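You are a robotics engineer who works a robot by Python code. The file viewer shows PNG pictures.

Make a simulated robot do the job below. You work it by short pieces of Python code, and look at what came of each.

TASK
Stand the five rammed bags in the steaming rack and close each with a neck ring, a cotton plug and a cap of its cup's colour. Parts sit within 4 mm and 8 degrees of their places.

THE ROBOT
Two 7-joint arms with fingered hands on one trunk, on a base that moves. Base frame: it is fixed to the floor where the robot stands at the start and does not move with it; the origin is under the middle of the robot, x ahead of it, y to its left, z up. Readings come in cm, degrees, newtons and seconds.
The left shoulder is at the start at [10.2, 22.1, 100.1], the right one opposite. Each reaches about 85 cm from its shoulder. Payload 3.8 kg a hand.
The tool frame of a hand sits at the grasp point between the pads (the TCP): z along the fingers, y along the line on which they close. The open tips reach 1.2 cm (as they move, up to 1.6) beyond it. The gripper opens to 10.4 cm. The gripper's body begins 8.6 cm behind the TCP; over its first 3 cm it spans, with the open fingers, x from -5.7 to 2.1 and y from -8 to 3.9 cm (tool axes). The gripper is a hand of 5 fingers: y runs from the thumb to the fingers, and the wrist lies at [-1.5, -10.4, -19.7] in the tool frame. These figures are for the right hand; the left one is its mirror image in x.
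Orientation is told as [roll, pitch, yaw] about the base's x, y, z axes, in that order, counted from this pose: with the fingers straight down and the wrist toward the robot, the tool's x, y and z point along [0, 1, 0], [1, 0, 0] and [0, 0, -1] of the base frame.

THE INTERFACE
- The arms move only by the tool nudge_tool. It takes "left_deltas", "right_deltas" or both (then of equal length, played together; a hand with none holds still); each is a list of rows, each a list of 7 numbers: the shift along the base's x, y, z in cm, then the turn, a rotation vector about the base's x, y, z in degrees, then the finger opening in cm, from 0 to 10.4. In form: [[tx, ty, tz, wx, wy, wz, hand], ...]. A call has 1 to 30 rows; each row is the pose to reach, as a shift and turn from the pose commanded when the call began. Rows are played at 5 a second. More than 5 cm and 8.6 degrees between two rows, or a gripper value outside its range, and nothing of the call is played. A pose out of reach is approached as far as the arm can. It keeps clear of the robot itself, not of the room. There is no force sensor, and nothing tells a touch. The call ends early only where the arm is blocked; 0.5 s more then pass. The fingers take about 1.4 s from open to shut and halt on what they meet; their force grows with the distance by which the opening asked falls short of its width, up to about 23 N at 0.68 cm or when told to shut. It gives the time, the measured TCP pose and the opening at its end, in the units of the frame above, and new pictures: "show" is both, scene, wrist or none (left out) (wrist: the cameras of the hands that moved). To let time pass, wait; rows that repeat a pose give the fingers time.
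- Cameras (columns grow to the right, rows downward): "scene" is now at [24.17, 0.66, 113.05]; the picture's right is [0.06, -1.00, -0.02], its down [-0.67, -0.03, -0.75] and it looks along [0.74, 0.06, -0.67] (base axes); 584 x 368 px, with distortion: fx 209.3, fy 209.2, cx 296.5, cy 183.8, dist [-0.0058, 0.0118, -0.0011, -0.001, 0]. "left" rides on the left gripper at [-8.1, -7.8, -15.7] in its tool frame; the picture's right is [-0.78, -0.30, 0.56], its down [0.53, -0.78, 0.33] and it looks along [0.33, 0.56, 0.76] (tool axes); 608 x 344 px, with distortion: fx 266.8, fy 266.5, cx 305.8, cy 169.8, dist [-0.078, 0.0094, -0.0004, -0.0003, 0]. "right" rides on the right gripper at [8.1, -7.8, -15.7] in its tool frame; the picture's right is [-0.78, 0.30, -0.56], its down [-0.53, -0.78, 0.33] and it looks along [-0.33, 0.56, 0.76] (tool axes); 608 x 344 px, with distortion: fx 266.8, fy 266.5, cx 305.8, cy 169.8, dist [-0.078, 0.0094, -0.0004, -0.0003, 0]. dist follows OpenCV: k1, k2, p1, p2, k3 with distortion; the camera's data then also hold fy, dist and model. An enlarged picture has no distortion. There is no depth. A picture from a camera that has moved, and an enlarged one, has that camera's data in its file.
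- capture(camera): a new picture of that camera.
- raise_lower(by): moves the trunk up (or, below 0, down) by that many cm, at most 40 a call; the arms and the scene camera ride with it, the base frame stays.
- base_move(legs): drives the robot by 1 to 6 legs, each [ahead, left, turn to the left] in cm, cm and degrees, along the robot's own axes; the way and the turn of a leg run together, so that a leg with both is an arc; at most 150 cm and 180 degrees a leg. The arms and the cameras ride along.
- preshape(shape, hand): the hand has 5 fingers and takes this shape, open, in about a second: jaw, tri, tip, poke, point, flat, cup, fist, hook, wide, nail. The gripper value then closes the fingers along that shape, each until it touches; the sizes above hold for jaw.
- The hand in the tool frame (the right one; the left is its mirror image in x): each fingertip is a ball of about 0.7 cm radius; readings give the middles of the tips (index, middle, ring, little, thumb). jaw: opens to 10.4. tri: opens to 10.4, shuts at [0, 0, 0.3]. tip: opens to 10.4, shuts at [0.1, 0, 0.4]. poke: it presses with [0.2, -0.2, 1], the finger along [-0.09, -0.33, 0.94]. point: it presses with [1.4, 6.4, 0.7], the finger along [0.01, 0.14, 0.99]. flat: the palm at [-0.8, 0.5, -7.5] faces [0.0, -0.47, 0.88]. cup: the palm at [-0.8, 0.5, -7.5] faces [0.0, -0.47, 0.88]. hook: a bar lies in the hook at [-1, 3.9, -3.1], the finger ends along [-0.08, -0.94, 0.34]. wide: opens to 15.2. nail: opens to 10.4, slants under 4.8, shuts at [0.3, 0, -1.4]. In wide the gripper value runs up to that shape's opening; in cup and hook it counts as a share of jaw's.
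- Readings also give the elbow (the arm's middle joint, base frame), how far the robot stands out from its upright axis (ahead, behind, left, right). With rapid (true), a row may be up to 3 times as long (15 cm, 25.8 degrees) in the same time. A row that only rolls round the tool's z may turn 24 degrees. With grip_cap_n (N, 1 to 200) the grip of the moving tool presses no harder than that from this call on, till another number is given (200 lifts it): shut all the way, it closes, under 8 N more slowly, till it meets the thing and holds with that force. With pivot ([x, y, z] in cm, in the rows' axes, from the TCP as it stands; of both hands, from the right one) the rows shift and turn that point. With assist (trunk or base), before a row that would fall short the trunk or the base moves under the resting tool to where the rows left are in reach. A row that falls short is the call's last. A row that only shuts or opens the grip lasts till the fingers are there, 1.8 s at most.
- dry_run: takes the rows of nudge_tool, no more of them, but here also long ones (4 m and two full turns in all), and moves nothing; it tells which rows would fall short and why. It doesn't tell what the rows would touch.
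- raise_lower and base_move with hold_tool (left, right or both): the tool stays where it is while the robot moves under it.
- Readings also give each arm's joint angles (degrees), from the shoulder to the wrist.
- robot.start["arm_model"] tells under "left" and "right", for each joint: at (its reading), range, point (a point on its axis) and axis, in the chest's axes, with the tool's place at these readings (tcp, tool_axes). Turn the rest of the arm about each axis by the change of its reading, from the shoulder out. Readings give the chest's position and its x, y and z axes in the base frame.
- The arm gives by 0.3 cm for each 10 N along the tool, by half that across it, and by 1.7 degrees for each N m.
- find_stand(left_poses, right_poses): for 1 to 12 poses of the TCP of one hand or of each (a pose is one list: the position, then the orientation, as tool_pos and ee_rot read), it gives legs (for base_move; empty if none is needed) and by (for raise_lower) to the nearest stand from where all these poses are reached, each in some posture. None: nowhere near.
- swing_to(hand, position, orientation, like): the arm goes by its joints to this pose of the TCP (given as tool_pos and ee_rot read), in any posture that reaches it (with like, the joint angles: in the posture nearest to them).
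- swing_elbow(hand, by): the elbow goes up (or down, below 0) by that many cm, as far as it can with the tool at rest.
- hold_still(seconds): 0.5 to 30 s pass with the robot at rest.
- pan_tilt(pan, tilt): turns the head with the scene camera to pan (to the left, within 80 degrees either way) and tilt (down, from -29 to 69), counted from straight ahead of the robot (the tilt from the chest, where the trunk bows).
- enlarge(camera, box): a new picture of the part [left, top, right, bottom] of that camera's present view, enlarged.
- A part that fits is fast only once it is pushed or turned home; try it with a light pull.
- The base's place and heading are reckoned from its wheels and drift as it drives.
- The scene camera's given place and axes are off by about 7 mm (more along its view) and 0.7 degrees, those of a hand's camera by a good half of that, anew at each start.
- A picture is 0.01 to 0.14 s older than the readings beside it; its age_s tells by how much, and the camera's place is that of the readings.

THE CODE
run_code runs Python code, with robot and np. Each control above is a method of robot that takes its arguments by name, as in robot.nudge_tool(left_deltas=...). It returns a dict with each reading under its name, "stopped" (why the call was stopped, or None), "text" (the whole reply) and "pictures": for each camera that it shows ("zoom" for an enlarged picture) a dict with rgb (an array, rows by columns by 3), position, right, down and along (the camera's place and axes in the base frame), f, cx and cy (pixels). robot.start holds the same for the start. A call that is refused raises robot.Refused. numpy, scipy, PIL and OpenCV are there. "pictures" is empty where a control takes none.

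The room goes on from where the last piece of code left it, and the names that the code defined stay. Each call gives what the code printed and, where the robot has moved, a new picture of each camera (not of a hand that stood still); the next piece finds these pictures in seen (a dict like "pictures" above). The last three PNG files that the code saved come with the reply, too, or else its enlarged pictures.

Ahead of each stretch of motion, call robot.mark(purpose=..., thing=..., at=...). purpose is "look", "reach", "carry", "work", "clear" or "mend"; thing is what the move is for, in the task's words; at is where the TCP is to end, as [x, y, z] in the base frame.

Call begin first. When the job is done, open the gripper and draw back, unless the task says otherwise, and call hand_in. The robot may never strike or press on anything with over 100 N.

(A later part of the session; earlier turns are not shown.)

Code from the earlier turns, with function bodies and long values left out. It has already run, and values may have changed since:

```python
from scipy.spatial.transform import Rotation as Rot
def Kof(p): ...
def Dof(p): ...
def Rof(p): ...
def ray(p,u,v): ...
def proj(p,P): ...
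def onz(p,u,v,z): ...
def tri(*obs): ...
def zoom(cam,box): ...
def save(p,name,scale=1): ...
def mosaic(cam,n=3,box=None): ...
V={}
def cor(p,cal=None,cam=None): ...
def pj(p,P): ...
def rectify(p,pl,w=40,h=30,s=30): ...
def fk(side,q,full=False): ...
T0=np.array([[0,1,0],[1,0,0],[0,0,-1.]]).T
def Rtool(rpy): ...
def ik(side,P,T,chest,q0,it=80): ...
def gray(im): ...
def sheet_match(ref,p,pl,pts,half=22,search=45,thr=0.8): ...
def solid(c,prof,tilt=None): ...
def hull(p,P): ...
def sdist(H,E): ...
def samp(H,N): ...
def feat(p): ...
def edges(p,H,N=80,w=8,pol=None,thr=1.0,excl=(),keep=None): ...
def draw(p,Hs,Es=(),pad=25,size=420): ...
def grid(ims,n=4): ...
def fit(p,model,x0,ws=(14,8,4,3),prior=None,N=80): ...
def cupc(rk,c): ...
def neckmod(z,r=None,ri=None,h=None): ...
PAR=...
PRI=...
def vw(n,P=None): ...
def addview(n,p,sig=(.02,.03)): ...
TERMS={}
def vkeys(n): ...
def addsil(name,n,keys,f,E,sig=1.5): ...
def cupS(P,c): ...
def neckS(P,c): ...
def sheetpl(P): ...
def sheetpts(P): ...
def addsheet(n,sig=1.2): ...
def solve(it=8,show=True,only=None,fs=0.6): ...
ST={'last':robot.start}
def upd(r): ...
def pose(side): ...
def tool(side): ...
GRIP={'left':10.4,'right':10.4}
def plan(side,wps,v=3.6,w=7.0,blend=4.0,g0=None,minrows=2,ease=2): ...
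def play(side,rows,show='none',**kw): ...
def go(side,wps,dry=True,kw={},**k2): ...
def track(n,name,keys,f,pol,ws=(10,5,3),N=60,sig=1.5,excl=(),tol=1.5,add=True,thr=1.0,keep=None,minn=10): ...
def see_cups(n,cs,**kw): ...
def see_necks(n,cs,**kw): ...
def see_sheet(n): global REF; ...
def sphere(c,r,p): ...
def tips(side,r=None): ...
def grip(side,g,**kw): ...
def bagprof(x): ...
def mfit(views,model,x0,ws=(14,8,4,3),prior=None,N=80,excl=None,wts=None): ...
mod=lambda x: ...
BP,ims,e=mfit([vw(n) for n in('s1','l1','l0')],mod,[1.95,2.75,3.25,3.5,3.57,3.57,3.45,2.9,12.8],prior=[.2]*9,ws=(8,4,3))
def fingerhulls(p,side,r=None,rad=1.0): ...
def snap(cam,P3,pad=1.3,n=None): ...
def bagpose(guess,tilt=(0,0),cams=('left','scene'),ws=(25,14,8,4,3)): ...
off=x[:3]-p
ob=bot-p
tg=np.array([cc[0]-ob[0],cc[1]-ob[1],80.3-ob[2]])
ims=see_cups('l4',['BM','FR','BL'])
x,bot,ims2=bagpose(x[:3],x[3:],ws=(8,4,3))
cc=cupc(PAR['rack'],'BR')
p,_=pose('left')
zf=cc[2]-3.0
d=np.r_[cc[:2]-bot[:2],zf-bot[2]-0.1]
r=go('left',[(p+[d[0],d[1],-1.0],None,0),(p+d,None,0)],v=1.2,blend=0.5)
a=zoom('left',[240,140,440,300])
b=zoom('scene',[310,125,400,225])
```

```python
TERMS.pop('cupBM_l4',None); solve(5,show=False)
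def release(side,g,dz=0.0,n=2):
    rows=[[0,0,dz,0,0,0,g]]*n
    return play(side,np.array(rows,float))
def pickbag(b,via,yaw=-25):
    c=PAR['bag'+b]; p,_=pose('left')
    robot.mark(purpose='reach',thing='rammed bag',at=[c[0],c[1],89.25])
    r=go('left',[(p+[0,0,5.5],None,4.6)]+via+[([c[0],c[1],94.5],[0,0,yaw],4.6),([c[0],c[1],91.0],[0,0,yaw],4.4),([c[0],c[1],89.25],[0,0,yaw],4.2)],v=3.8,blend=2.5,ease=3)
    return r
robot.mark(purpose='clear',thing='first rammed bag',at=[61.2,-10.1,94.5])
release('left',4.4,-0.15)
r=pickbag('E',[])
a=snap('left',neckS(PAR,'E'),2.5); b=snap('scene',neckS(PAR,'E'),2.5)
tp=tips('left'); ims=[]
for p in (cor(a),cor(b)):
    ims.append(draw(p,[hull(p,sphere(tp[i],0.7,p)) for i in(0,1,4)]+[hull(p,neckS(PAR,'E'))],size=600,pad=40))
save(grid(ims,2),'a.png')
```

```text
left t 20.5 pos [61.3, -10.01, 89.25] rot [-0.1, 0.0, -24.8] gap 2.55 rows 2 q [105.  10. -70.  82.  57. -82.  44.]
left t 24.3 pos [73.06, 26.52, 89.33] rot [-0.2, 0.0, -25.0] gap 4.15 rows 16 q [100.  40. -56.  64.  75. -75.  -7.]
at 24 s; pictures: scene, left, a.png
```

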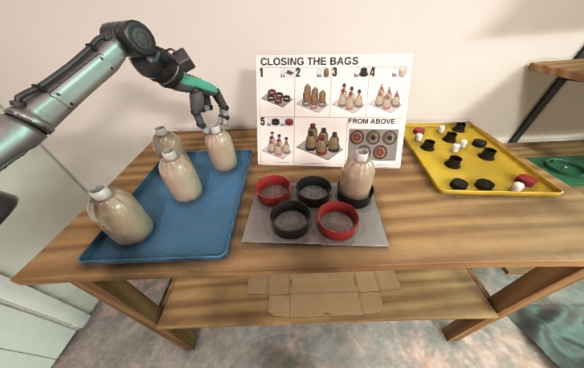

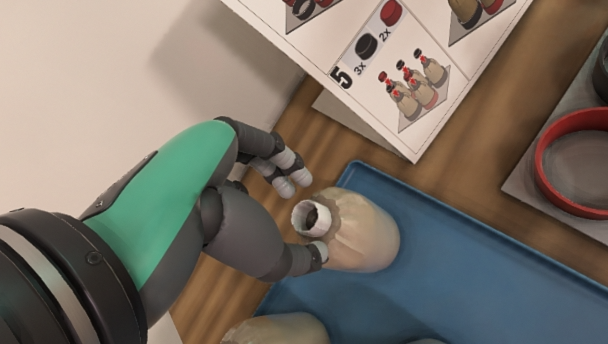

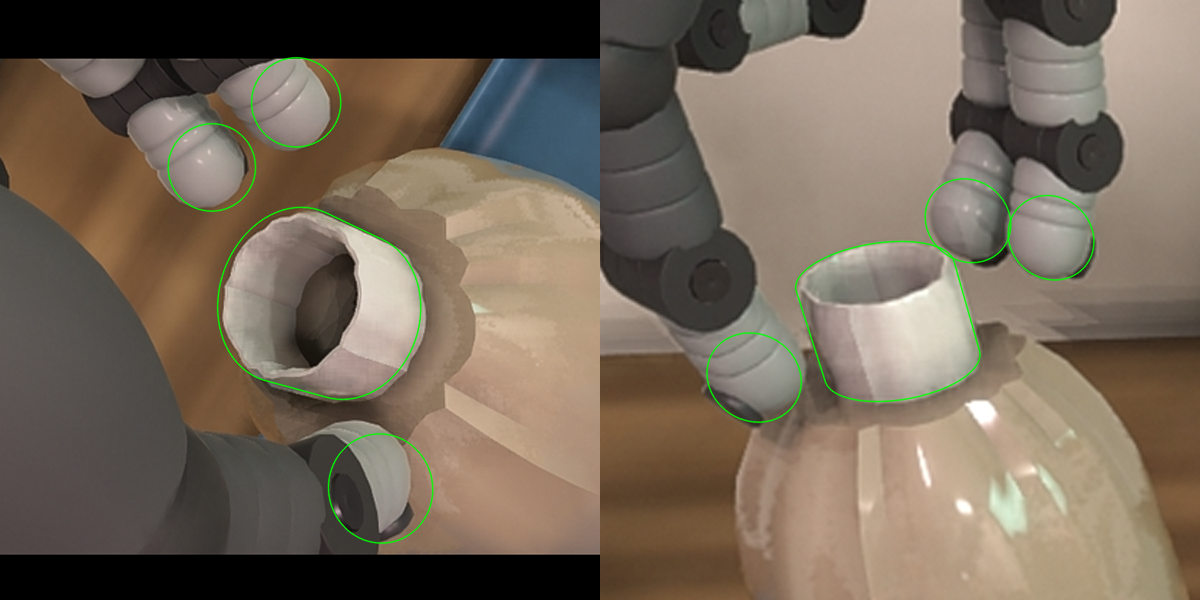

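```python
addview('l5',mosaic('left',3,[150,0,608,344]),sig=(.05,.07))
see_cups('l5',['BL']); see_necks('l5',['E']); see_sheet('l5'); solve(6,show=['cal_left','cal_scene','rack','zneck0'])
def carrybag(cup,via,yaw=-25):
    r=grip('left',0)
    assert 0.9<r['left_finger_gap']<2.3,'odd grip'
    p,_=pose('left'); cc=cupc(PAR['rack'],cup); ob=Rot.from_euler('z',yaw+25,degrees=True).apply([-0.12,0.28,-12.98])
    tg=np.array([cc[0]-ob[0],cc[1]-ob[1],80.3-ob[2]])
    robot.mark(purpose='carry',thing='rammed bag',at=[tg[0],tg[1],89.3])
    last=np.array(via[-1][:2]) if via else p[:2]; u=(last-tg[:2])/np.linalg.norm(last-tg[:2])
    r=go('left',[(p+[0,0,5.7],None,0)]+[([*v,95.0],[0,0,yaw],0) for v in via]+[(np.r_[tg[:2]+1.5*u,94.8],[0,0,yaw],0),(tg,[0,0,yaw],0)],v=3.0,blend=[2.5]+[5]*len(via)+[3],ease=4)
    p,_=pose('left'); print([r['left_fingertips'][i] for i in(0,1,4)])
    x,bot,ims=bagpose(p+[0.1,0.35,-0.12],(0,0),ws=(18,10,5,3)); print('cup',cc,'miss',cc[:2]-bot[:2])
    save(grid(ims,2),'a.png'); return x,bot
x,bot=carrybag('BM',[(64,17)])
```

```text
l5 BL [ 0.32 -0.52 -0.04] 29
l5 E [ 2.86  2.13 -0.24] 58
l5 sheet 18
cal_scene [-0.37  0.22 -1.03 -0.37  0.23  0.15] +- [0.12 0.16 0.18 0.06 0.07 0.06]
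cal_left [ 0.07  0.24 -0.32  0.2  -0.19  0.31] +- [0.14 0.12 0.19 0.06 0.06 0.07]
rack [56.53  0.06  0.72 79.53  9.97  8.97] +- [0.11 0.1  0.07 0.21 0.01 0.01]
zneck0 [89.32] +- [0.21]
worst [('cupFL_l2', 0.34), ('cupFL_l1', 0.32), ('neckA_l1', 0.32), ('cupFL_l3', 0.29), ('neckE_l5', 0.29), ('cupFL_l0', 0.27)]
left grip 1.99 pos [73.11, 26.54, 89.34] [-0.2, 0.0, -25.4] tips [[-0.77, 1.51, 0.36], [0.91, 1.27, 0.46], [0.03, -2.21, 0.26]]
left t 29.2 pos [61.23, -0.16, 93.29] rot [-0.1, 0.2, -24.9] gap 1.44 rows 16 q [105.  25. -64.  93.  64. -86.  38.]
[[-0.82, 1.42, 0.46], [1.02, 1.19, 0.4], [0.09, -1.76, 0.28]]
top [61.37 -0.01 93.12] tilt [1.29 2.21] bottom [60.87  0.28 80.25] err 0.62
cup [61.02  0.12 79.53] miss [ 0.14 -0.16]
at 29 s; pictures: scene, left, a.png
```

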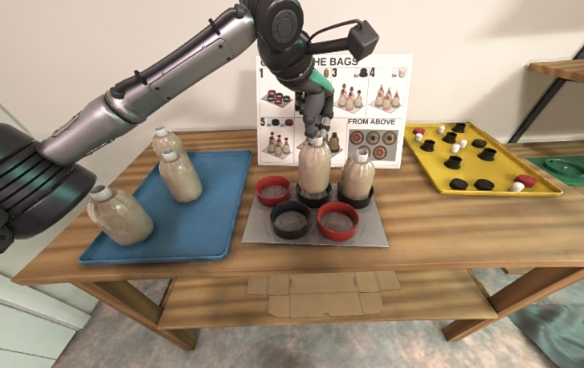

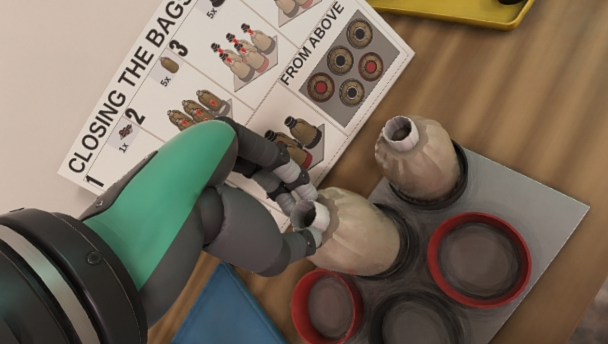

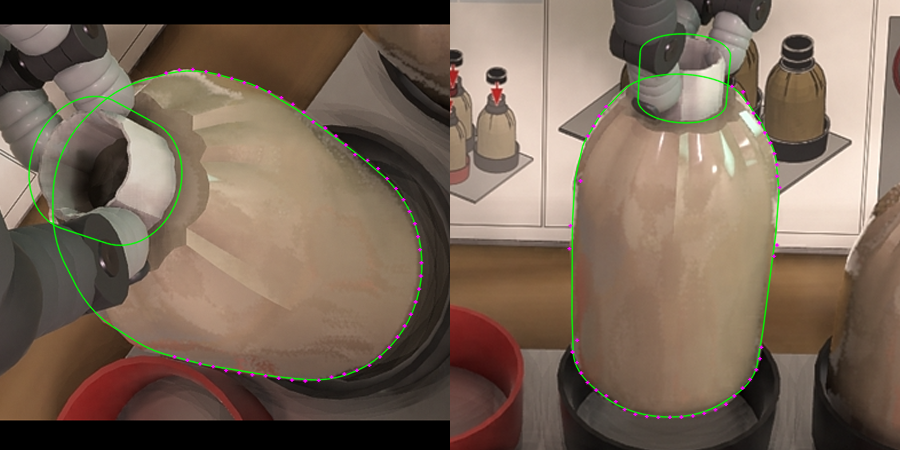

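```python
def pneckS(P,c): return solid(P['n'+c],[(P['neck'][0],0),(P['neck'][0],-P['neck'][1])])
def see_pnecks(n,cs,**kw):
    out=[]
    for c in cs:
        if 'n'+c not in PAR:
            cc=cupc(PAR['rack'],c); PAR['n'+c]=np.r_[cc[:2],89.35]; PRI['n'+c]=(PAR['n'+c].copy(),np.array([1,1,.5]))
        t=track(n,f'pneck{c}_{n}',['n'+c,'neck'],lambda P,c=c:pneckS(P,c),(0.5,-.3,-1),**kw)
        if t: out.append(t[0]); print(n,c,t[1],t[2])
    return out
addview('l6',mosaic('left',3,[150,0,608,344]),sig=(.05,.07)); addview('s6',mosaic('scene',6,[320,135,400,190]))
ims=see_cups('l6',['FR','BL'])+see_pnecks('l6',['BR'],ws=(14,7,3))+see_pnecks('s6',['BR'],ws=(14,7,3)); see_sheet('l6'); solve(6,show=['cal_left','cal_scene','rack','nBR'])
print('cup BR',cupc(PAR['rack'],'BR')); save(grid(ims,4),'b.png')
def setbag(cup,bot,dzmax=-0.2):
    cc=cupc(PAR['rack'],cup); p,_=pose('left')
    d=np.r_[cc[:2]-bot[:2],cc[2]-3.0-bot[2]+dzmax]; print('d',d); assert np.linalg.norm(d[:2])<0.8
    r=go('left',[(p+[d[0],d[1],-1.0],None,0),(p+d,None,0)],v=1.3,blend=0.5)
    robot.mark(purpose='clear',thing='rammed bag',at=list(p+d+[0,0,5.5]))
    return release('left',4.4,0,n=3)
setbag('BM',bot)
r=pickbag('B',[])
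def showgrip(b):
    a=snap('left',neckS(PAR,b),2.5); bb=snap('scene',neckS(PAR,b),2.5); tp=tips('left')
    save(grid([draw(p,[hull(p,sphere(tp[i],0.7,p)) for i in(0,1,4)]+[hull(p,neckS(PAR,b))],size=500,pad=40) for p in (cor(a),cor(bb))],2),'a.png')
showgrip('B')
```

```text
l6 FR [-2.01 -3.55 -0.68] 60
l6 BL [-0.04 -3.52 -0.45] 56
l6 BR [-7.53  0.29 -0.28] 53
s6 BR [-3.97 -5.37  0.26] 55
l6 sheet 78
cal_scene [-0.32  0.25 -1.03 -0.36  0.26  0.16] +- [0.11 0.15 0.17 0.06 0.07 0.06]
cal_left [ 0.11  0.23 -0.33  0.24 -0.18  0.32] +- [0.13 0.11 0.17 0.05 0.06 0.06]
rack [56.52  0.03  0.74 79.49  9.97  8.97] +- [0.11 0.1  0.07 0.19 0.01 0.01]
nBR [61.17 -9.69 89.49] +- [0.12 0.1  0.2 ]
worst [('cupFL_l2', 0.36), ('cupFL_l1', 0.31), ('neckA_l1', 0.31), ('pneckBR_l6', 0.31), ('cupFL_l3', 0.3), ('cupFL_l0', 0.28)]
cup BR [61.13 -9.89 79.49]
d [ 0.13 -0.19 -3.96]
left t 30.7 pos [61.13, -0.28, 89.63] rot [0.0, -0.1, -24.9] gap 1.45 rows 6 q [101.  26. -66.  95.  61. -82.  39.]
left t 32.7 pos [61.19, -0.3, 89.35] rot [0.0, 0.1, -24.9] gap 4.48 rows 3 q [101.  26. -66.  95.  60. -82.  39.]
left t 36.7 pos [60.64, 32.26, 88.92] rot [0.0, 0.1, -24.8] gap 4.29 rows 14 q [ 89.  69. -51.  98.  85. -74.   1.]
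at 37 s; pictures: scene, left, b.png, a.png
```

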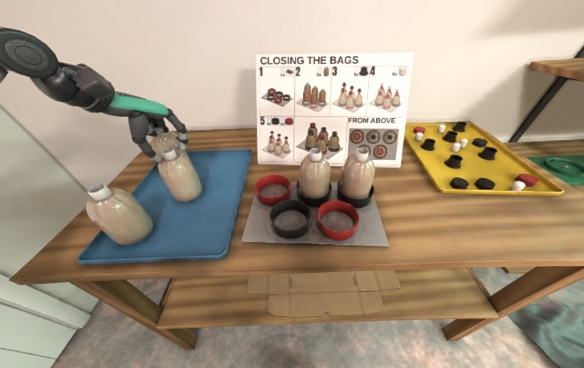

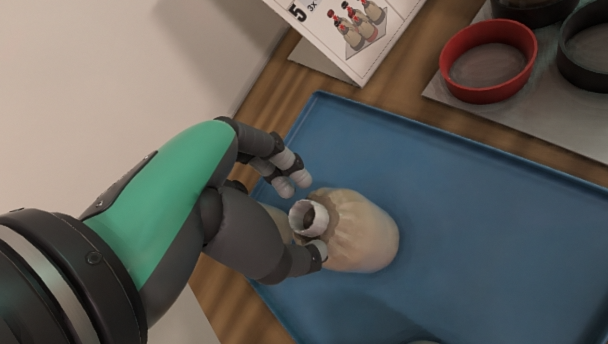

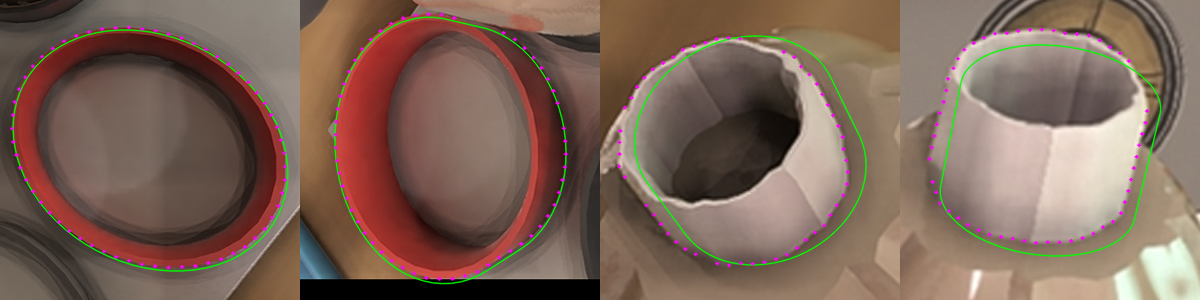

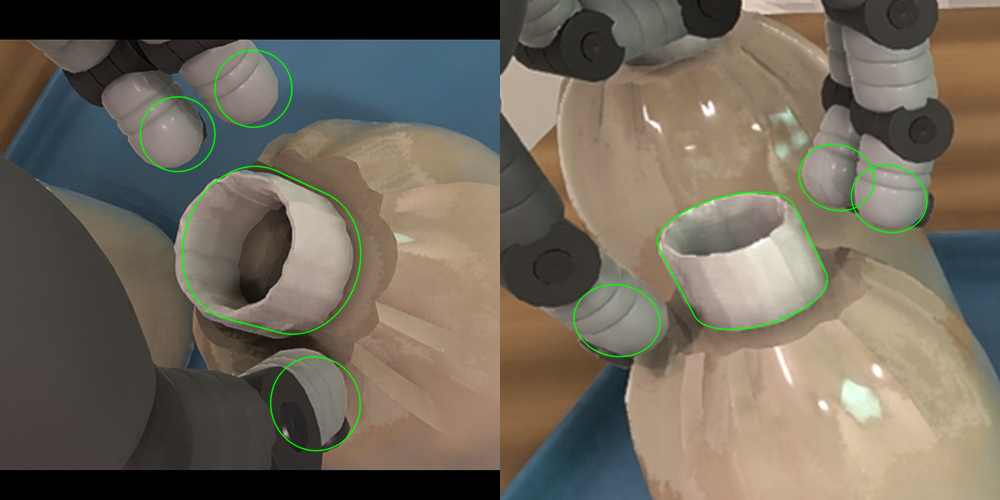

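```python
r=robot.capture(camera='left'); print(r['text']); 
def tcp_from_cam(p,side):
    s=robot.start; T=Rtool(s[side+'_ee_rot']); p0=s['pictures'][side]
    Rc=Rof(p0)@T; o=T.T@(p0['position']-np.array(s[side+'_tool_pos']))
    Tn=Rof(p).T@Rc; return p['position']-Tn@o,Rot.from_matrix(Tn@T0.T).as_euler('xyz',degrees=True)
print(tcp_from_cam(r['pictures']['left'],'left'),tcp_from_cam(seen['left'],'left'))
print(ST['last']['text'])
q=ST['last']['left_joint angles']; P,T=fk('left',q); print(np.array(ST['last']['chest axes']).T@P+ST['last']['chest position'])
d=robot.dry_run(left_deltas=[[0,0,0,0,0,0,4.2]]); print(d['text']); print(tips('left'))
```

```text
taken
(array([60.51, 32.29, 89.32]), array([  0.01,   0.3 , -24.78])) (array([60.51, 32.29, 89.32]), array([  0.01,   0.3 , -24.78]))
time: 36.7
left_tool_pos: [60.64, 32.26, 88.92]
left_ee_rot: [0.0, 0.1, -24.8]
left_finger_gap: 4.29
left_shape: tri
left_fingertips: [[-0.82, 2.76, 0.43], [0.98, 2.86, 0.45], [2.48, -0.65, -5.46], [3.54, -0.75, -6.18], [-0.02, -2.91, 0.29]]
left_joint angles: [88.8, 69.1, -51.0, 98.0, 85.0, -73.8, 0.7]
left_elbow: [22.54, 48.65, 97.57]
right_tool_pos: [39.35, -36.97, 103.52]
right_ee_rot: [0.1, 0.0, 0.1]
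right_finger_gap: 10.36
right_shape: jaw
right_fingertips: [[0.58, 5.72, 0.23], [-1.09, 5.93, 0.38], [-2.84, 5.96, -0.09], [-4.28, 5.68, -1.89], [0.03, -5.9, 0.21]]
right_joint angles: [72.3, 124.8, -19.0, 125.0, 118.5, -72.2, 19.6]
right_elbow: [-1.05, -46.58, 111.78]
left joints allow a turn about the tool's z of: [90.0, -170.0]
trunk travel left (down, up): [-10.0, 35.6]
robot x, y, heading: [0.08, -0.2, 0.0]
stands out: [67.1, 31.6, 55.7, 54.2]
chest position: [6.49, 0.07, 101.37]
chest axes: [[0.9454, 0.0, -0.3258], [0.0, 1.0, 0.0001], [0.3258, -0.0001, 0.9454]]
head pan, tilt: [3.8, 22.8]
[60.5  32.24 89.16]
every row is in reach
left fingertips at the last pose, as now bent (base frame): [[62.6, 30.3, 88.8], [63.4, 31.8, 88.8], [60.8, 34.8, 94.7], [61.2, 35.8, 95.4], [57.8, 33.4, 88.9]]
[[62.8  30.36 88.49]
 [63.65 31.95 88.47]
 [61.1  34.78 94.38]
 [61.45 35.78 95.1 ]
 [57.99 33.46 88.64]]
at 37 s; pictures: scene
```

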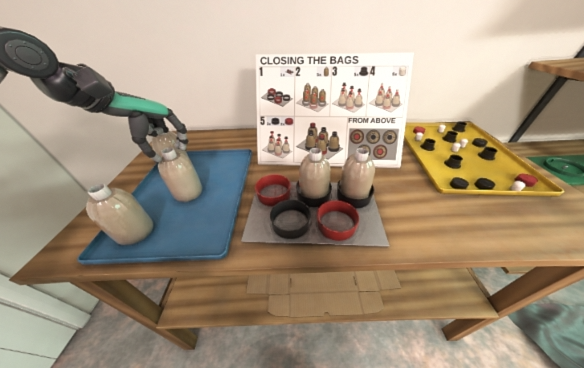

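```python
CMD={}
def rest(side):
    p,e=tcp_from_cam(robot.capture(camera=side)['pictures'][side],side); return p,Rot.from_euler('xyz',e,degrees=True)
def resync(side): CMD[side]=rest(side); print('sync',side,CMD[side][0],CMD[side][1].as_euler('xyz',degrees=True))
def pose(side): return CMD[side][0].copy(),CMD[side][1]
def play(side,rows,show='none',**kw):
    rows=np.round(rows,3); r=upd(robot.nudge_tool(**{side+'_deltas':rows.tolist()},show=show,**kw)); GRIP[side]=float(rows[-1,6])
    p,R=CMD[side]; CMD[side]=(p+rows[-1,:3],Rot.from_rotvec(np.radians(rows[-1,3:6]))*R)
    print(side,'t',r['time'],'cmd',CMD[side][0],'pos',r[side+'_tool_pos'],'rot',r[side+'_ee_rot'],'gap',r[side+'_finger_gap'],'rows',len(rows),'q',np.round(r[side+'_joint angles']))
    if r.get('stopped'): print(r['text']); raise RuntimeError('stopped')
    return r
resync('left'); resync('right')
x,bot=carrybag('BL',[])
```

```text
sync left [60.51 32.29 89.32] [  0.01   0.3  -24.78]
sync right [ 39.35 -36.85 103.52] [-0.01  0.03  0.1 ]
left grip 1.89 pos [60.6, 32.29, 88.9] [0.0, 0.1, -24.8] tips [[-0.91, 1.32, 0.39], [0.95, 1.15, 0.46], [-0.06, -2.01, 0.26]]
left t 41.7 cmd [61.    9.78 93.28] pos [60.93, 9.69, 93.08] rot [0.2, -0.3, -25.3] gap 1.4 rows 14 q [101.  40. -59. 101.  69. -84.  29.]
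[[-1.12, 1.23, 0.43], [0.92, 1.15, 0.26], [-0.06, -1.94, 0.28]]
top [60.61  9.54 93.17] tilt [ 0.92 -0.79] bottom [60.78  9.75 80.29] err 0.85
cup [60.88 10.06 79.49] miss [0.09 0.31]
at 42 s; pictures: scene, left, a.png
```

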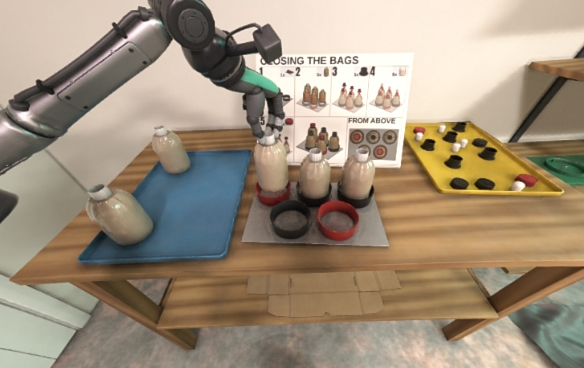

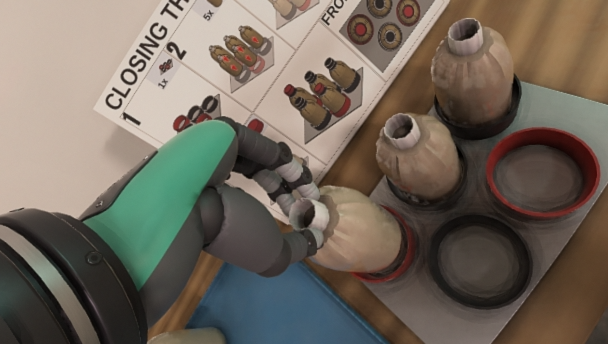

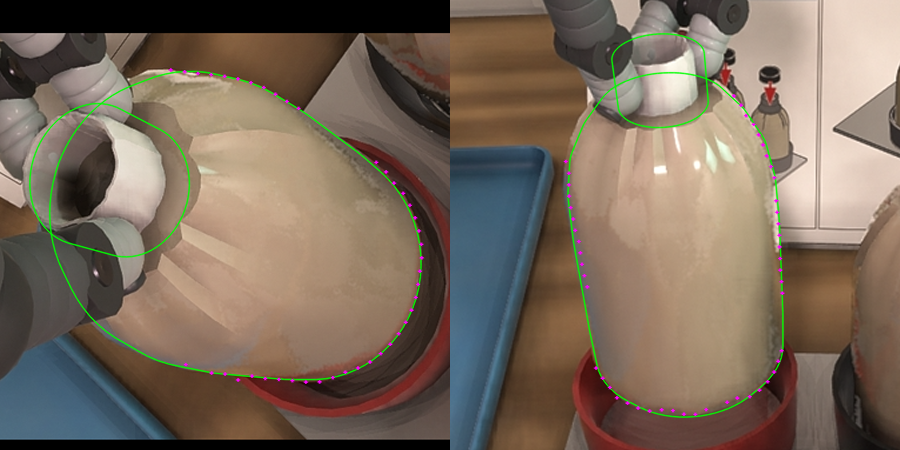

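```python
OFFC={'left':np.array([-8.1,-7.78,-15.68]),'right':np.array([8.1,-7.78,-15.68])}
RCT={s:Rof(robot.start['pictures']['right'])@Rtool(robot.start['right_ee_rot']) for s in ['right']}
RCT['left']=RCT['right']*np.array([[1,-1,-1],[-1,1,1],[-1,1,1]])
def tcp_from_cam(p,side):
    Tn=Rof(p).T@RCT[side]; return p['position']-Tn@OFFC[side],Rot.from_matrix(Tn@T0.T).as_euler('xyz',degrees=True)
print(RCT['left'])
for n in V:
    if n[0]=='l': PRI['v_'+n]=(np.zeros(6),np.array([.08]*3+[.1]*3))
PRI['v_r0']=(np.zeros(6),np.array([.08]*3+[.1]*3))
addview('l7',mosaic('left',3,[150,0,608,344]),sig=(.08,.1)); addview('s7',mosaic('scene',5,[235,45,420,250]),sig=(.08,.1))
ims=see_cups('l7',['FR'])+see_pnecks('l7',['BR','BM'],ws=(14,7,3))+see_cups('s7',['FR','FL'])+see_pnecks('s7',['BR','BM'],ws=(14,7,3)); see_sheet('l7'); see_sheet('s7'); solve(8)
for n in V:
    if 'v_'+n in PAR: print(n,*(tcp_from_cam(V[n],'left') if n[0]=='l' else (V[n]['position'],V[n]['along']*100)),PAR['v_'+n])
for c in('BR','BM'): print(c,PAR['n'+c]-cupc(PAR['rack'],c))
def bagpose2(ns,guess,tilt=(0,0),ws=(12,8,4,3)):
    vs=[vw(n) for n in ns]
    mod=lambda x:[(solid(x[:3],bagprof(BP),x[3:]),dict(pol=(0.3,0.5,1)),[1]),(solid(x[:3],[(1.45,0.1),(1.45,-1.6)],x[3:]),None,[])]
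    x,ims,e=mfit(vs,mod,[*guess,*tilt],ws=ws,prior=[2,2,2,20,20],excl=[fingerhulls(p,'left') for p in vs])
    bot=x[:3]+Rot.from_rotvec(np.radians([x[3],x[4],0])).apply([0,0,-BP[8]])
    print('top',x[:3],'tilt',x[3:],'bottom',bot,'err',round(e,2)); return x,bot,ims
x,bot,ims2=bagpose2(['l7','s7'],x[:3],x[3:]); print(cupc(PAR['rack'],'BL'))
save(grid(ims,4),'b.png');save(grid(ims2,4),'a.png')
```

```text
[[-0.78 -0.29  0.56]
 [ 0.53 -0.78  0.33]
 [ 0.34  0.56  0.76]]
l7 FR [ 5.39 -0.94  1.1 ] 50
l7 BR [ 3.09 -2.78  0.32] 46
l7 BM [ 4.2  -4.39  0.4 ] 54
s7 FR [-0.15 -0.2   0.11] 55
s7 FL [-1.42  2.2  -1.77] 36
s7 BR [ 0.03 -0.33  0.17] 58
s7 BM [ 1.77 -2.14  0.28] 55
l7 sheet 66
s7 sheet 131
cal_scene [-0.23  0.29 -1.01 -0.4   0.27  0.16] +- [0.14 0.15 0.19 0.06 0.08 0.08]
cal_left [ 0.17  0.17 -0.32  0.23 -0.13  0.32] +- [0.14 0.14 0.19 0.07 0.07 0.09]
cal_right [-0.01 -0.31  0.34  0.34  0.18 -0.56] +- [0.17 0.17 0.21 0.14 0.14 0.14]
rack [56.54 -0.05  0.76 79.47  9.98  8.98] +- [0.15 0.13 0.1  0.19 0.02 0.02]
cup [4.33 4.12 3.  ] +- [0.01 0.01 0.02]
sheet [1.96 3.77 2.18] +- [0.19 0.13 0.11]
neck [1.28 1.64] +- [0.   0.01]
zneck0 [89.27] +- [0.19]
bagA [50.06 25.25] +- [0.16 0.14]
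bagB [60.44 32.21] +- [0.16 0.15]
bagC [47.88 38.04] +- [0.16 0.16]
bagD [71.17 40.39] +- [0.18 0.17]
bagE [72.97 26.56] +- [0.16 0.15]
nBR [61.2  -9.78 89.48] +- [0.15 0.13 0.19]
nBM [60.97 -0.06 89.47] +- [0.15 0.13 0.19]
worst [('pneckBM_l7', 0.37), ('cupFL_l0', 0.3), ('neckA_l1', 0.3), ('pneckBR_l6', 0.3), ('cupFL_l1', 0.29), ('cupFL_l2', 0.28)]
s0 [ 24.17   0.66 113.05] [ 74.41   6.11 -66.52] [ 0.   -0.   -0.   -0.   -0.01  0.  ]
l0 [ 52.73   4.64 102.68] [ 0.01  0.05 -0.07] [ 0.01  0.   -0.09  0.01  0.   -0.02]
r0 [ 31.59 -28.85 119.21] [ 55.68 -33.29 -76.1 ] [-0.   -0.03  0.01  0.05  0.02 -0.08]
l1 [50.28 25.59 93.83] [  0.19  -0.04 -25.14] [ 0.02 -0.03 -0.06 -0.03  0.03  0.02]
s1 [ 24.16   0.66 113.06] [ 74.43   6.1  -66.51] [0. 0. 0. 0. 0. 0.]
l2 [50.04 25.19 88.86] [  0.06   0.38 -25.09] [-0.01  0.03  0.07  0.02 -0.06  0.1 ]
l3 [50.15 25.28 91.7 ] [ -0.03   0.32 -25.02] [ 0.03 -0.02  0.    0.02 -0.05 -0.01]
s2 [ 24.16   0.66 113.06] [ 74.42   6.11 -66.51] [0. 0. 0. 0. 0. 0.]
l4 [ 61.26 -10.05  93.41] [ -0.19   0.09 -25.02] [ 0.01  0.02  0.08 -0.07 -0.02  0.03]
l5 [73.03 26.46 89.29] [ -0.28  -0.01 -25.04] [-0.02 -0.03 -0.    0.04  0.01 -0.07]
l6 [61.13 -0.2  93.23] [ -0.04   0.05 -25.01] [-0.01  0.02 -0.07  0.07 -0.02 -0.01]
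s6 [ 24.15   0.64 113.16] [ 74.49   6.12 -66.44] [-0.    0.    0.    0.    0.01  0.  ]
l7 [60.91  9.62 93.07] [  0.18  -0.12 -25.47] [-0.01  0.03  0.07 -0.02  0.09 -0.  ]
s7 [ 24.23   0.67 112.99] [ 74.35   6.11 -66.59] [-0.    0.03  0.01 -0.03 -0.01 -0.  ]
BR [ 0.04  0.19 10.01]
BM [-0.06 -0.07 10.  ]
top [60.66  9.56 93.14] tilt [ 0.48 -0.92] bottom [60.87  9.67 80.27] err 0.73
[60.9   9.98 79.47]
at 42 s; pictures: b.png, a.png
```

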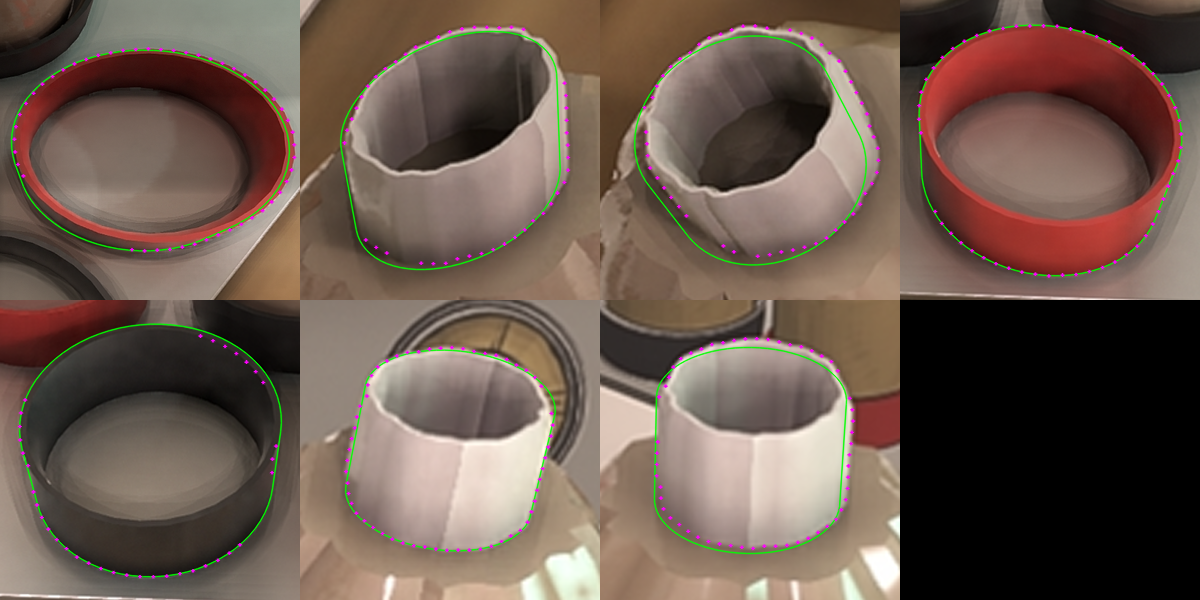

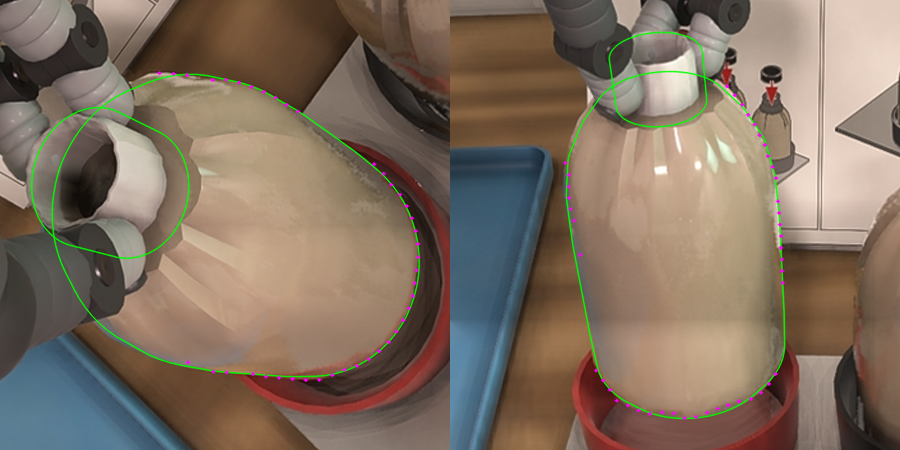

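```python
resync('left'); resync('right')
setbag('BL',bot,-0.05)
r=pickbag('D',[])
showgrip('D'); print(rest('left')[0])
```

```text
sync left [60.91  9.62 93.07] [  0.18  -0.12 -25.47]
sync right [ 39.42 -36.79 103.5 ] [-0.02  0.04  0.1 ]
d [ 0.03  0.32 -3.85]
left t 43.1 cmd [60.94  9.94 89.22] pos [60.99, 10.04, 89.36] rot [0.2, -0.3, -25.4] gap 1.4 rows 5 q [ 97.  43. -61. 103.  67. -80.  30.]
left t 45.0 cmd [60.94  9.94 89.22] pos [61.0, 10.03, 89.31] rot [0.2, -0.3, -25.4] gap 4.48 rows 3 q [ 97.  43. -61. 103.  67. -80.  30.]
left t 48.3 cmd [71.17 40.39 89.25] pos [71.21, 40.4, 89.37] rot [0.2, -0.3, -24.8] gap 4.24 rows 14 q [ 99.  48. -51.  53.  81. -77. -26.]
[71.43 40.59 89.3 ]
at 48 s; pictures: scene, left, a.png
```

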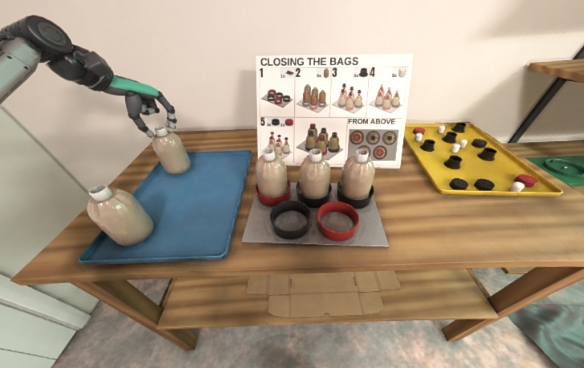

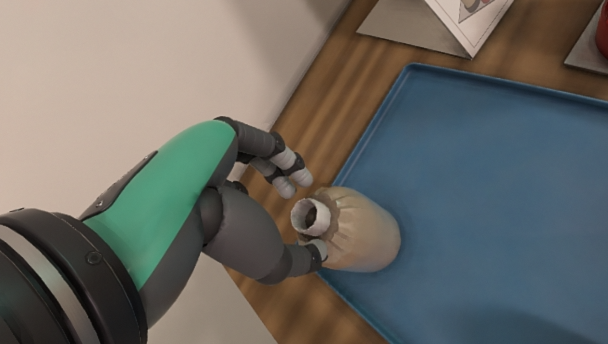

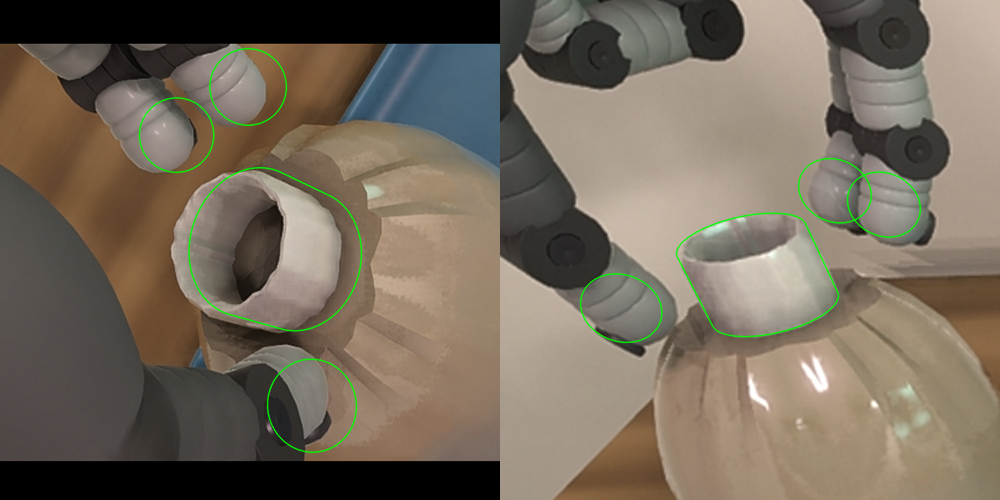

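```python
def carrybag(cup,via,yaw=-25):
    r=grip('left',0)
    assert 0.9<r['left_finger_gap']<2.3,'odd grip'
    p,_=pose('left'); cc=cupc(PAR['rack'],cup); ob=Rot.from_euler('z',yaw+25,degrees=True).apply([-0.15,0.25,-12.9])
    tg=np.array([cc[0]-ob[0],cc[1]-ob[1],80.35-ob[2]])
    robot.mark(purpose='carry',thing='rammed bag',at=[tg[0],tg[1],89.3])
    last=np.array(via[-1][:2]) if via else p[:2]; u=(last-tg[:2])/np.linalg.norm(last-tg[:2])
    r=go('left',[(p+[0,0,5.7],None,0)]+[([*v,95.0],[0,0,yaw],0) for v in via]+[(np.r_[tg[:2]+1.5*u,94.8],[0,0,yaw],0),(tg,[0,0,yaw],0)],v=3.0,blend=[2.5]+[6]*len(via)+[3],ease=4)
    print([r['left_fingertips'][i] for i in(0,1,4)])
carrybag('FR',[(52,22),(50.7,6)])
```

```text
left grip 1.63 pos [71.2, 40.39, 89.38] [0.2, -0.2, -24.8] tips [[-0.98, 1.27, 0.4], [0.89, 1.32, 0.39], [-0.01, -2.03, 0.25]]
left t 55.6 cmd [52.27 -5.35 93.25] pos [52.28, -5.18, 93.19] rot [-0.2, -0.2, -24.9] gap 1.29 rows 24 q [107.  22. -67. 108.  64. -91.  54.]
[[-0.99, 1.29, 0.51], [0.74, 1.19, 0.41], [-0.11, -1.86, 0.27]]
at 56 s; pictures: scene, left
```

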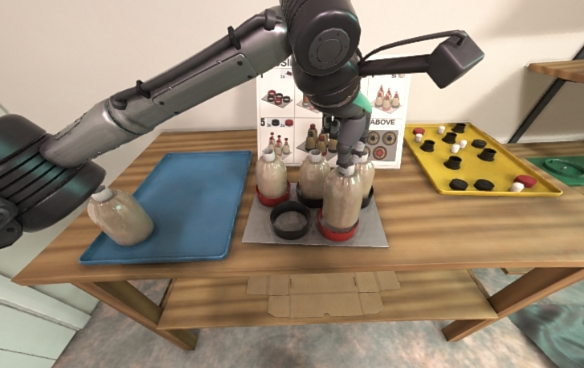

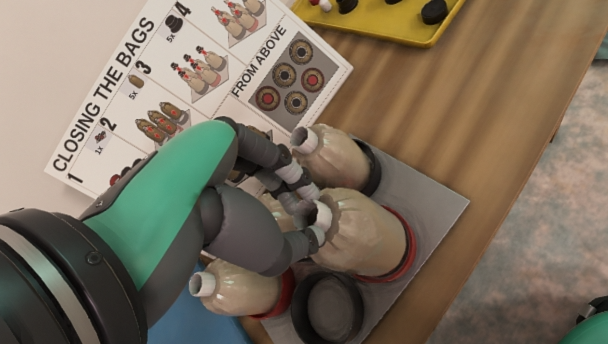

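```python
addview('l8',mosaic('left',3,[150,0,608,344]),sig=(.08,.1)); addview('s8',mosaic('scene',5,[235,45,420,250]),sig=(.08,.1))
ims=see_pnecks('l8',['BR'],ws=(14,7,3))+see_cups('s8',['FL'])+see_pnecks('s8',['BL','BM'],ws=(14,7,3)); see_sheet('l8'); see_sheet('s8'); solve(8,show=['rack','v_l8','v_s8'])
p,_=pose('left')
x,bot,ims2=bagpose2(['l8','s8'],p+[0.1,0.3,-0.1],ws=(18,10,5,3)); print(cupc(PAR['rack'],'FR'))
save(grid(ims,4),'b.png');save(grid(ims2,4),'a.png')
```

```text
l8 BR [-2.57  2.39  0.23] 45
s8 FL [-0.    0.25 -0.04] 37
s8 BL [-1.02 -3.03  0.16] 51
s8 BM [ 0.01 -0.26  0.24] 56
l8 sheet 72
s8 sheet 61
rack [56.58 -0.04  0.75 79.44  9.97  8.97] +- [0.15 0.13 0.09 0.18 0.02 0.02]
v_l8 [ 0.07 -0.06  0.   -0.03  0.01 -0.05] +- [0.05 0.05 0.05 0.06 0.06 0.05]
v_s8 [-0.01  0.01  0.01 -0.01 -0.01 -0.01] +- [0.04 0.05 0.04 0.05 0.05 0.04]
worst [('pneckBM_l7', 0.39), ('neckA_l1', 0.33), ('pneckBR_l6', 0.33), ('cupFL_l0', 0.3), ('cupFL_l1', 0.28), ('cupFL_l2', 0.28)]
top [52.43 -5.33 92.78] tilt [-0.2   3.48] bottom [51.65 -5.38 79.93] err 0.91
[52.16 -5.09 79.44]
at 56 s; pictures: b.png, a.png
```

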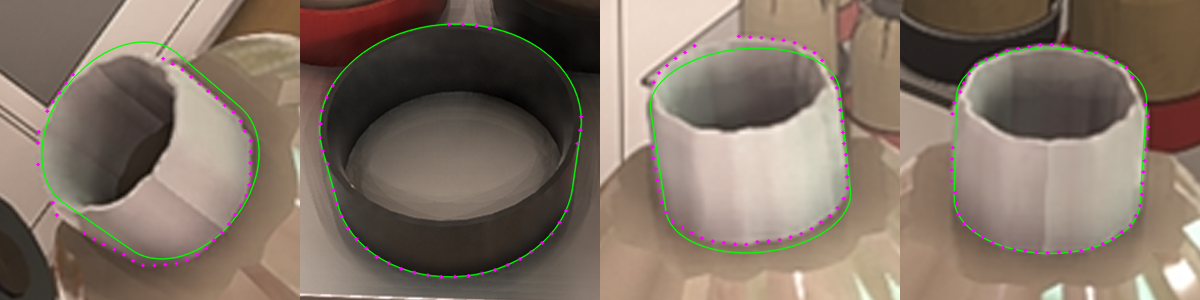

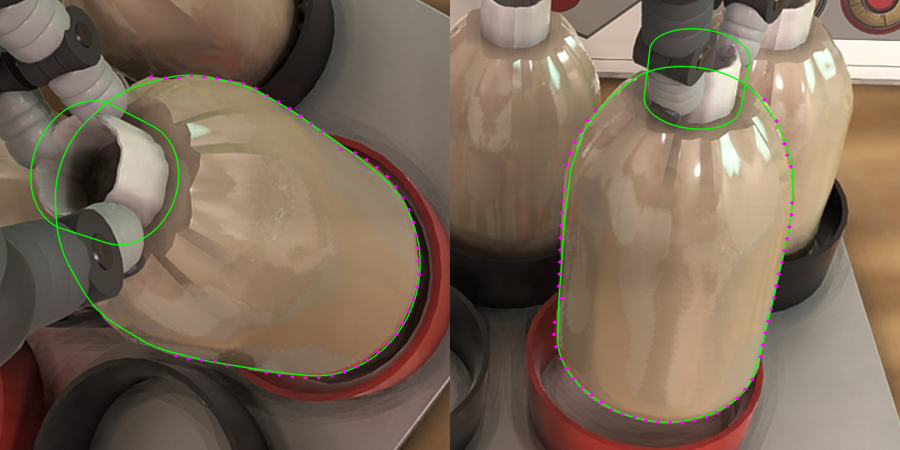

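```python
def setbag(cup,bot,dzmax=-0.05,k=1.0):
    cc=cupc(PAR['rack'],cup); p,_=pose('left')
    d=np.r_[k*(cc[:2]-bot[:2]),cc[2]-3.0-bot[2]+dzmax]; print('d',d); assert np.linalg.norm(d[:2])<0.9
    r=go('left',[(p+[d[0],d[1],-0.5],None,0),(p+d,None,0)],v=1.2,blend=0.4)
    robot.mark(purpose='clear',thing='rammed bag',at=list(p+d+[0,0,5.5]))
    return release('left',4.4,0,n=3)
setbag('FR',bot,k=0.9)
r=pickbag('C',[])
showgrip('C'); print(rest('left')[0])
```

```text
d [ 0.46  0.26 -3.54]
left t 57.0 cmd [52.73 -5.09 89.71] pos [52.73, -5.04, 89.91] rot [-0.1, -0.2, -24.9] gap 1.25 rows 6 q [104.  24. -69. 109.  60. -88.  55.]
left t 58.9 cmd [52.73 -5.09 89.71] pos [52.74, -5.05, 89.86] rot [-0.2, -0.2, -24.9] gap 4.35 rows 3 q [104.  24. -69. 109.  60. -88.  55.]
left t 62.7 cmd [47.92 38.02 89.25] pos [47.83, 38.2, 89.35] rot [-0.2, -0.2, -24.9] gap 4.19 rows 17 q [ 85. 102. -53. 118. 106. -62.  -8.]
[47.88 38.02 89.13]
at 63 s; pictures: scene, left, a.png
```

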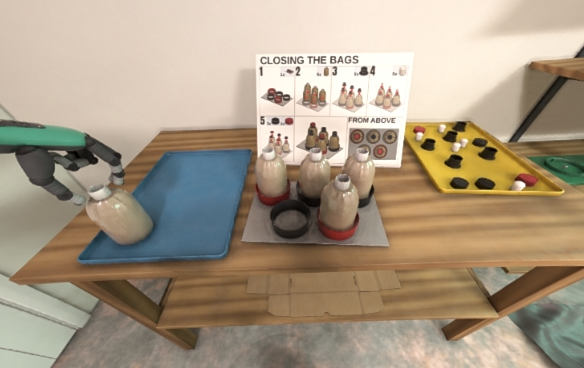

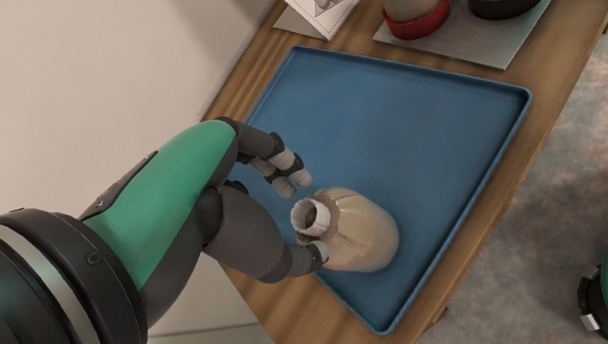

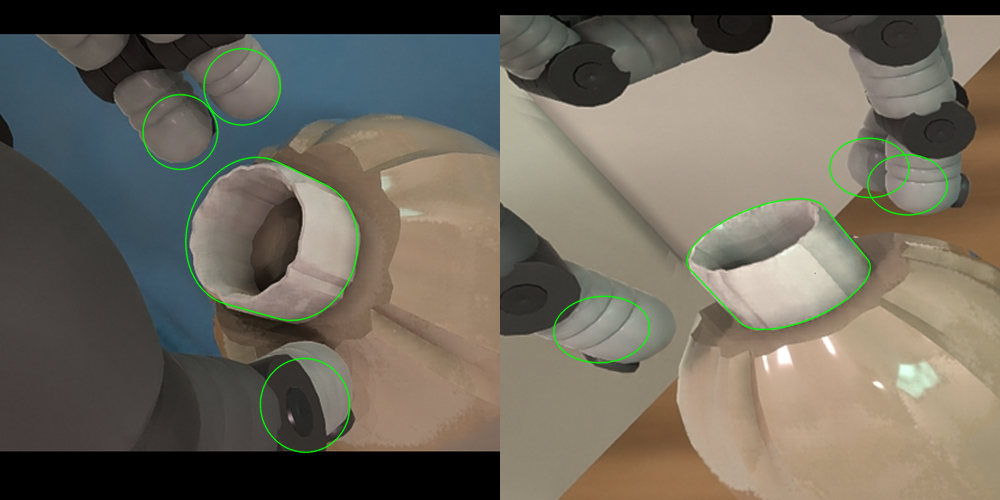

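```python
carrybag('FL',[(50.0,16)])
```

```text
left grip 1.56 pos [47.96, 38.09, 89.22] [-0.2, -0.3, -24.8] tips [[-0.96, 1.23, 0.43], [0.92, 1.22, 0.25], [0.11, -2.04, 0.35]]
left t 69.0 cmd [52.18  4.63 93.25] pos [52.23, 4.72, 93.26] rot [-0.2, -0.2, -24.8] gap 1.36 rows 17 q [101.  40. -60. 118.  68. -90.  46.]
[[-1.08, 1.2, 0.41], [0.96, 1.23, 0.45], [-0.1, -1.85, 0.28]]
at 69 s; pictures: scene, left
```

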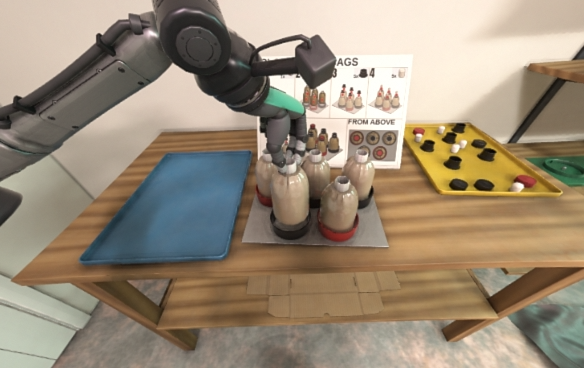

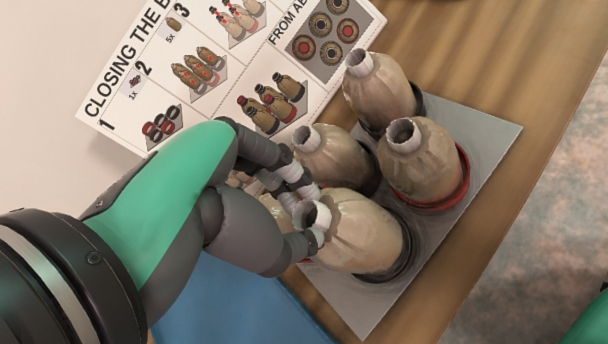

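```python
addview('l9',mosaic('left',3,[150,0,608,344]),sig=(.08,.1)); addview('s9',mosaic('scene',5,[235,45,420,250]),sig=(.08,.1))
ims=see_pnecks('l9',['BR','BM','FR'],ws=(14,7,3))+see_pnecks('s9',['BR','FR'],ws=(14,7,3)); see_sheet('l9'); see_sheet('s9'); solve(8,show=['rack','v_l9','v_s9'])
p,_=pose('left')
x,bot,ims2=bagpose2(['l9','s9'],p+[0.1,0.3,-0.1],ws=(18,10,5,3)); print(cupc(PAR['rack'],'FL'))
for c in('BR','BM','BL','FR'): print(c,PAR['n'+c]-cupc(PAR['rack'],c))
save(grid(ims,5),'b.png');save(grid(ims2,4),'a.png')
```

```text
l9 BR [-0.37  2.    0.07] 43
l9 BM [ 0.48  1.72 -0.06] 49
l9 FR [-3.71  7.81 -0.49] 48
s9 BR [ 0.1  -0.34  0.17] 56
s9 FR [-5.71 -1.35 -0.01] 57
l9 sheet 82
s9 sheet 105
rack [56.58 -0.04  0.75 79.42  9.97  8.97] +- [0.14 0.12 0.09 0.17 0.02 0.02]
v_l9 [-0.03 -0.04 -0.04 -0.04 -0.02 -0.06] +- [0.04 0.04 0.04 0.05 0.05 0.04]
v_s9 [-0.01  0.03  0.01 -0.02 -0.01 -0.01] +- [0.04 0.04 0.04 0.05 0.04 0.04]
worst [('pneckBM_l7', 0.41), ('pneckBR_l6', 0.34), ('pneckFR_l9', 0.34), ('neckA_l1', 0.31), ('pneckBM_l9', 0.31), ('cupFL_l0', 0.3)]
top [52.13  4.65 92.9 ] tilt [-0.03  0.77] bottom [51.96  4.65 80.02] err 0.7
[52.03  4.88 79.42]
BR [ 0.04  0.19 10.01]
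BM [-0.07 -0.07 10.01]
BL [-0.1  0.  10.1]
FR [-0.05  0.22  9.99]
at 69 s; pictures: b.png, a.png
```

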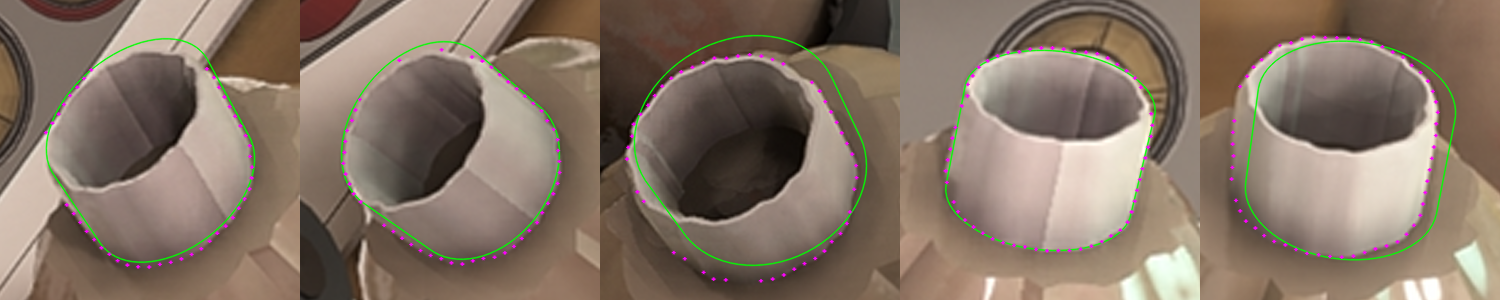

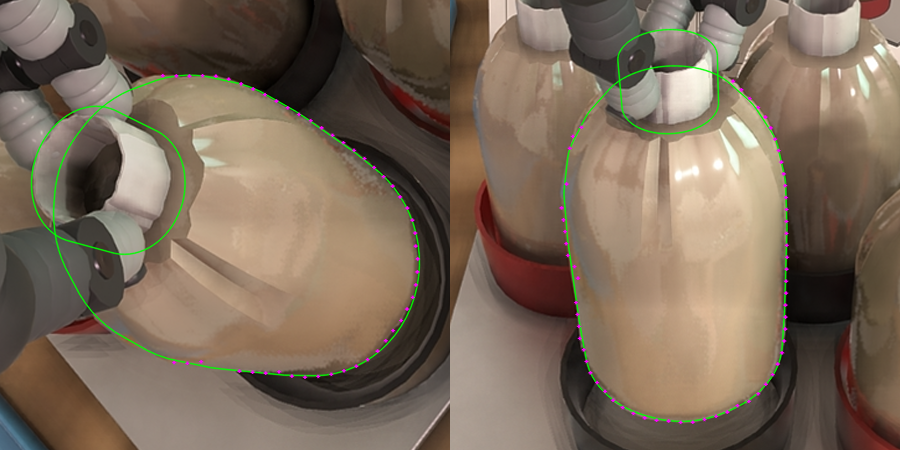

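```python
setbag('FL',bot,k=0.7)
addview('s10',mosaic('scene',6,[395,110,575,205]),sig=(.05,.06))
save(V['s10'],'a.png',1.3)
p=V['l4']['rgb'][0:260,480:1120]; save(p,'b.png',2.2)
```

```text
d [ 0.05  0.16 -3.65]
left t 70.6 cmd [52.23  4.8  89.6 ] pos [52.28, 4.74, 89.61] rot [-0.2, -0.3, -24.9] gap 1.42 rows 6 q [ 99.  42. -63. 120.  65. -87.  47.]
left t 72.3 cmd [52.23  4.8  89.6 ] pos [52.27, 4.82, 89.68] rot [-0.2, -0.2, -24.9] gap 4.48 rows 3 q [ 98.  42. -63. 120.  65. -87.  47.]
at 72 s; pictures: scene, left, a.png, b.png
```

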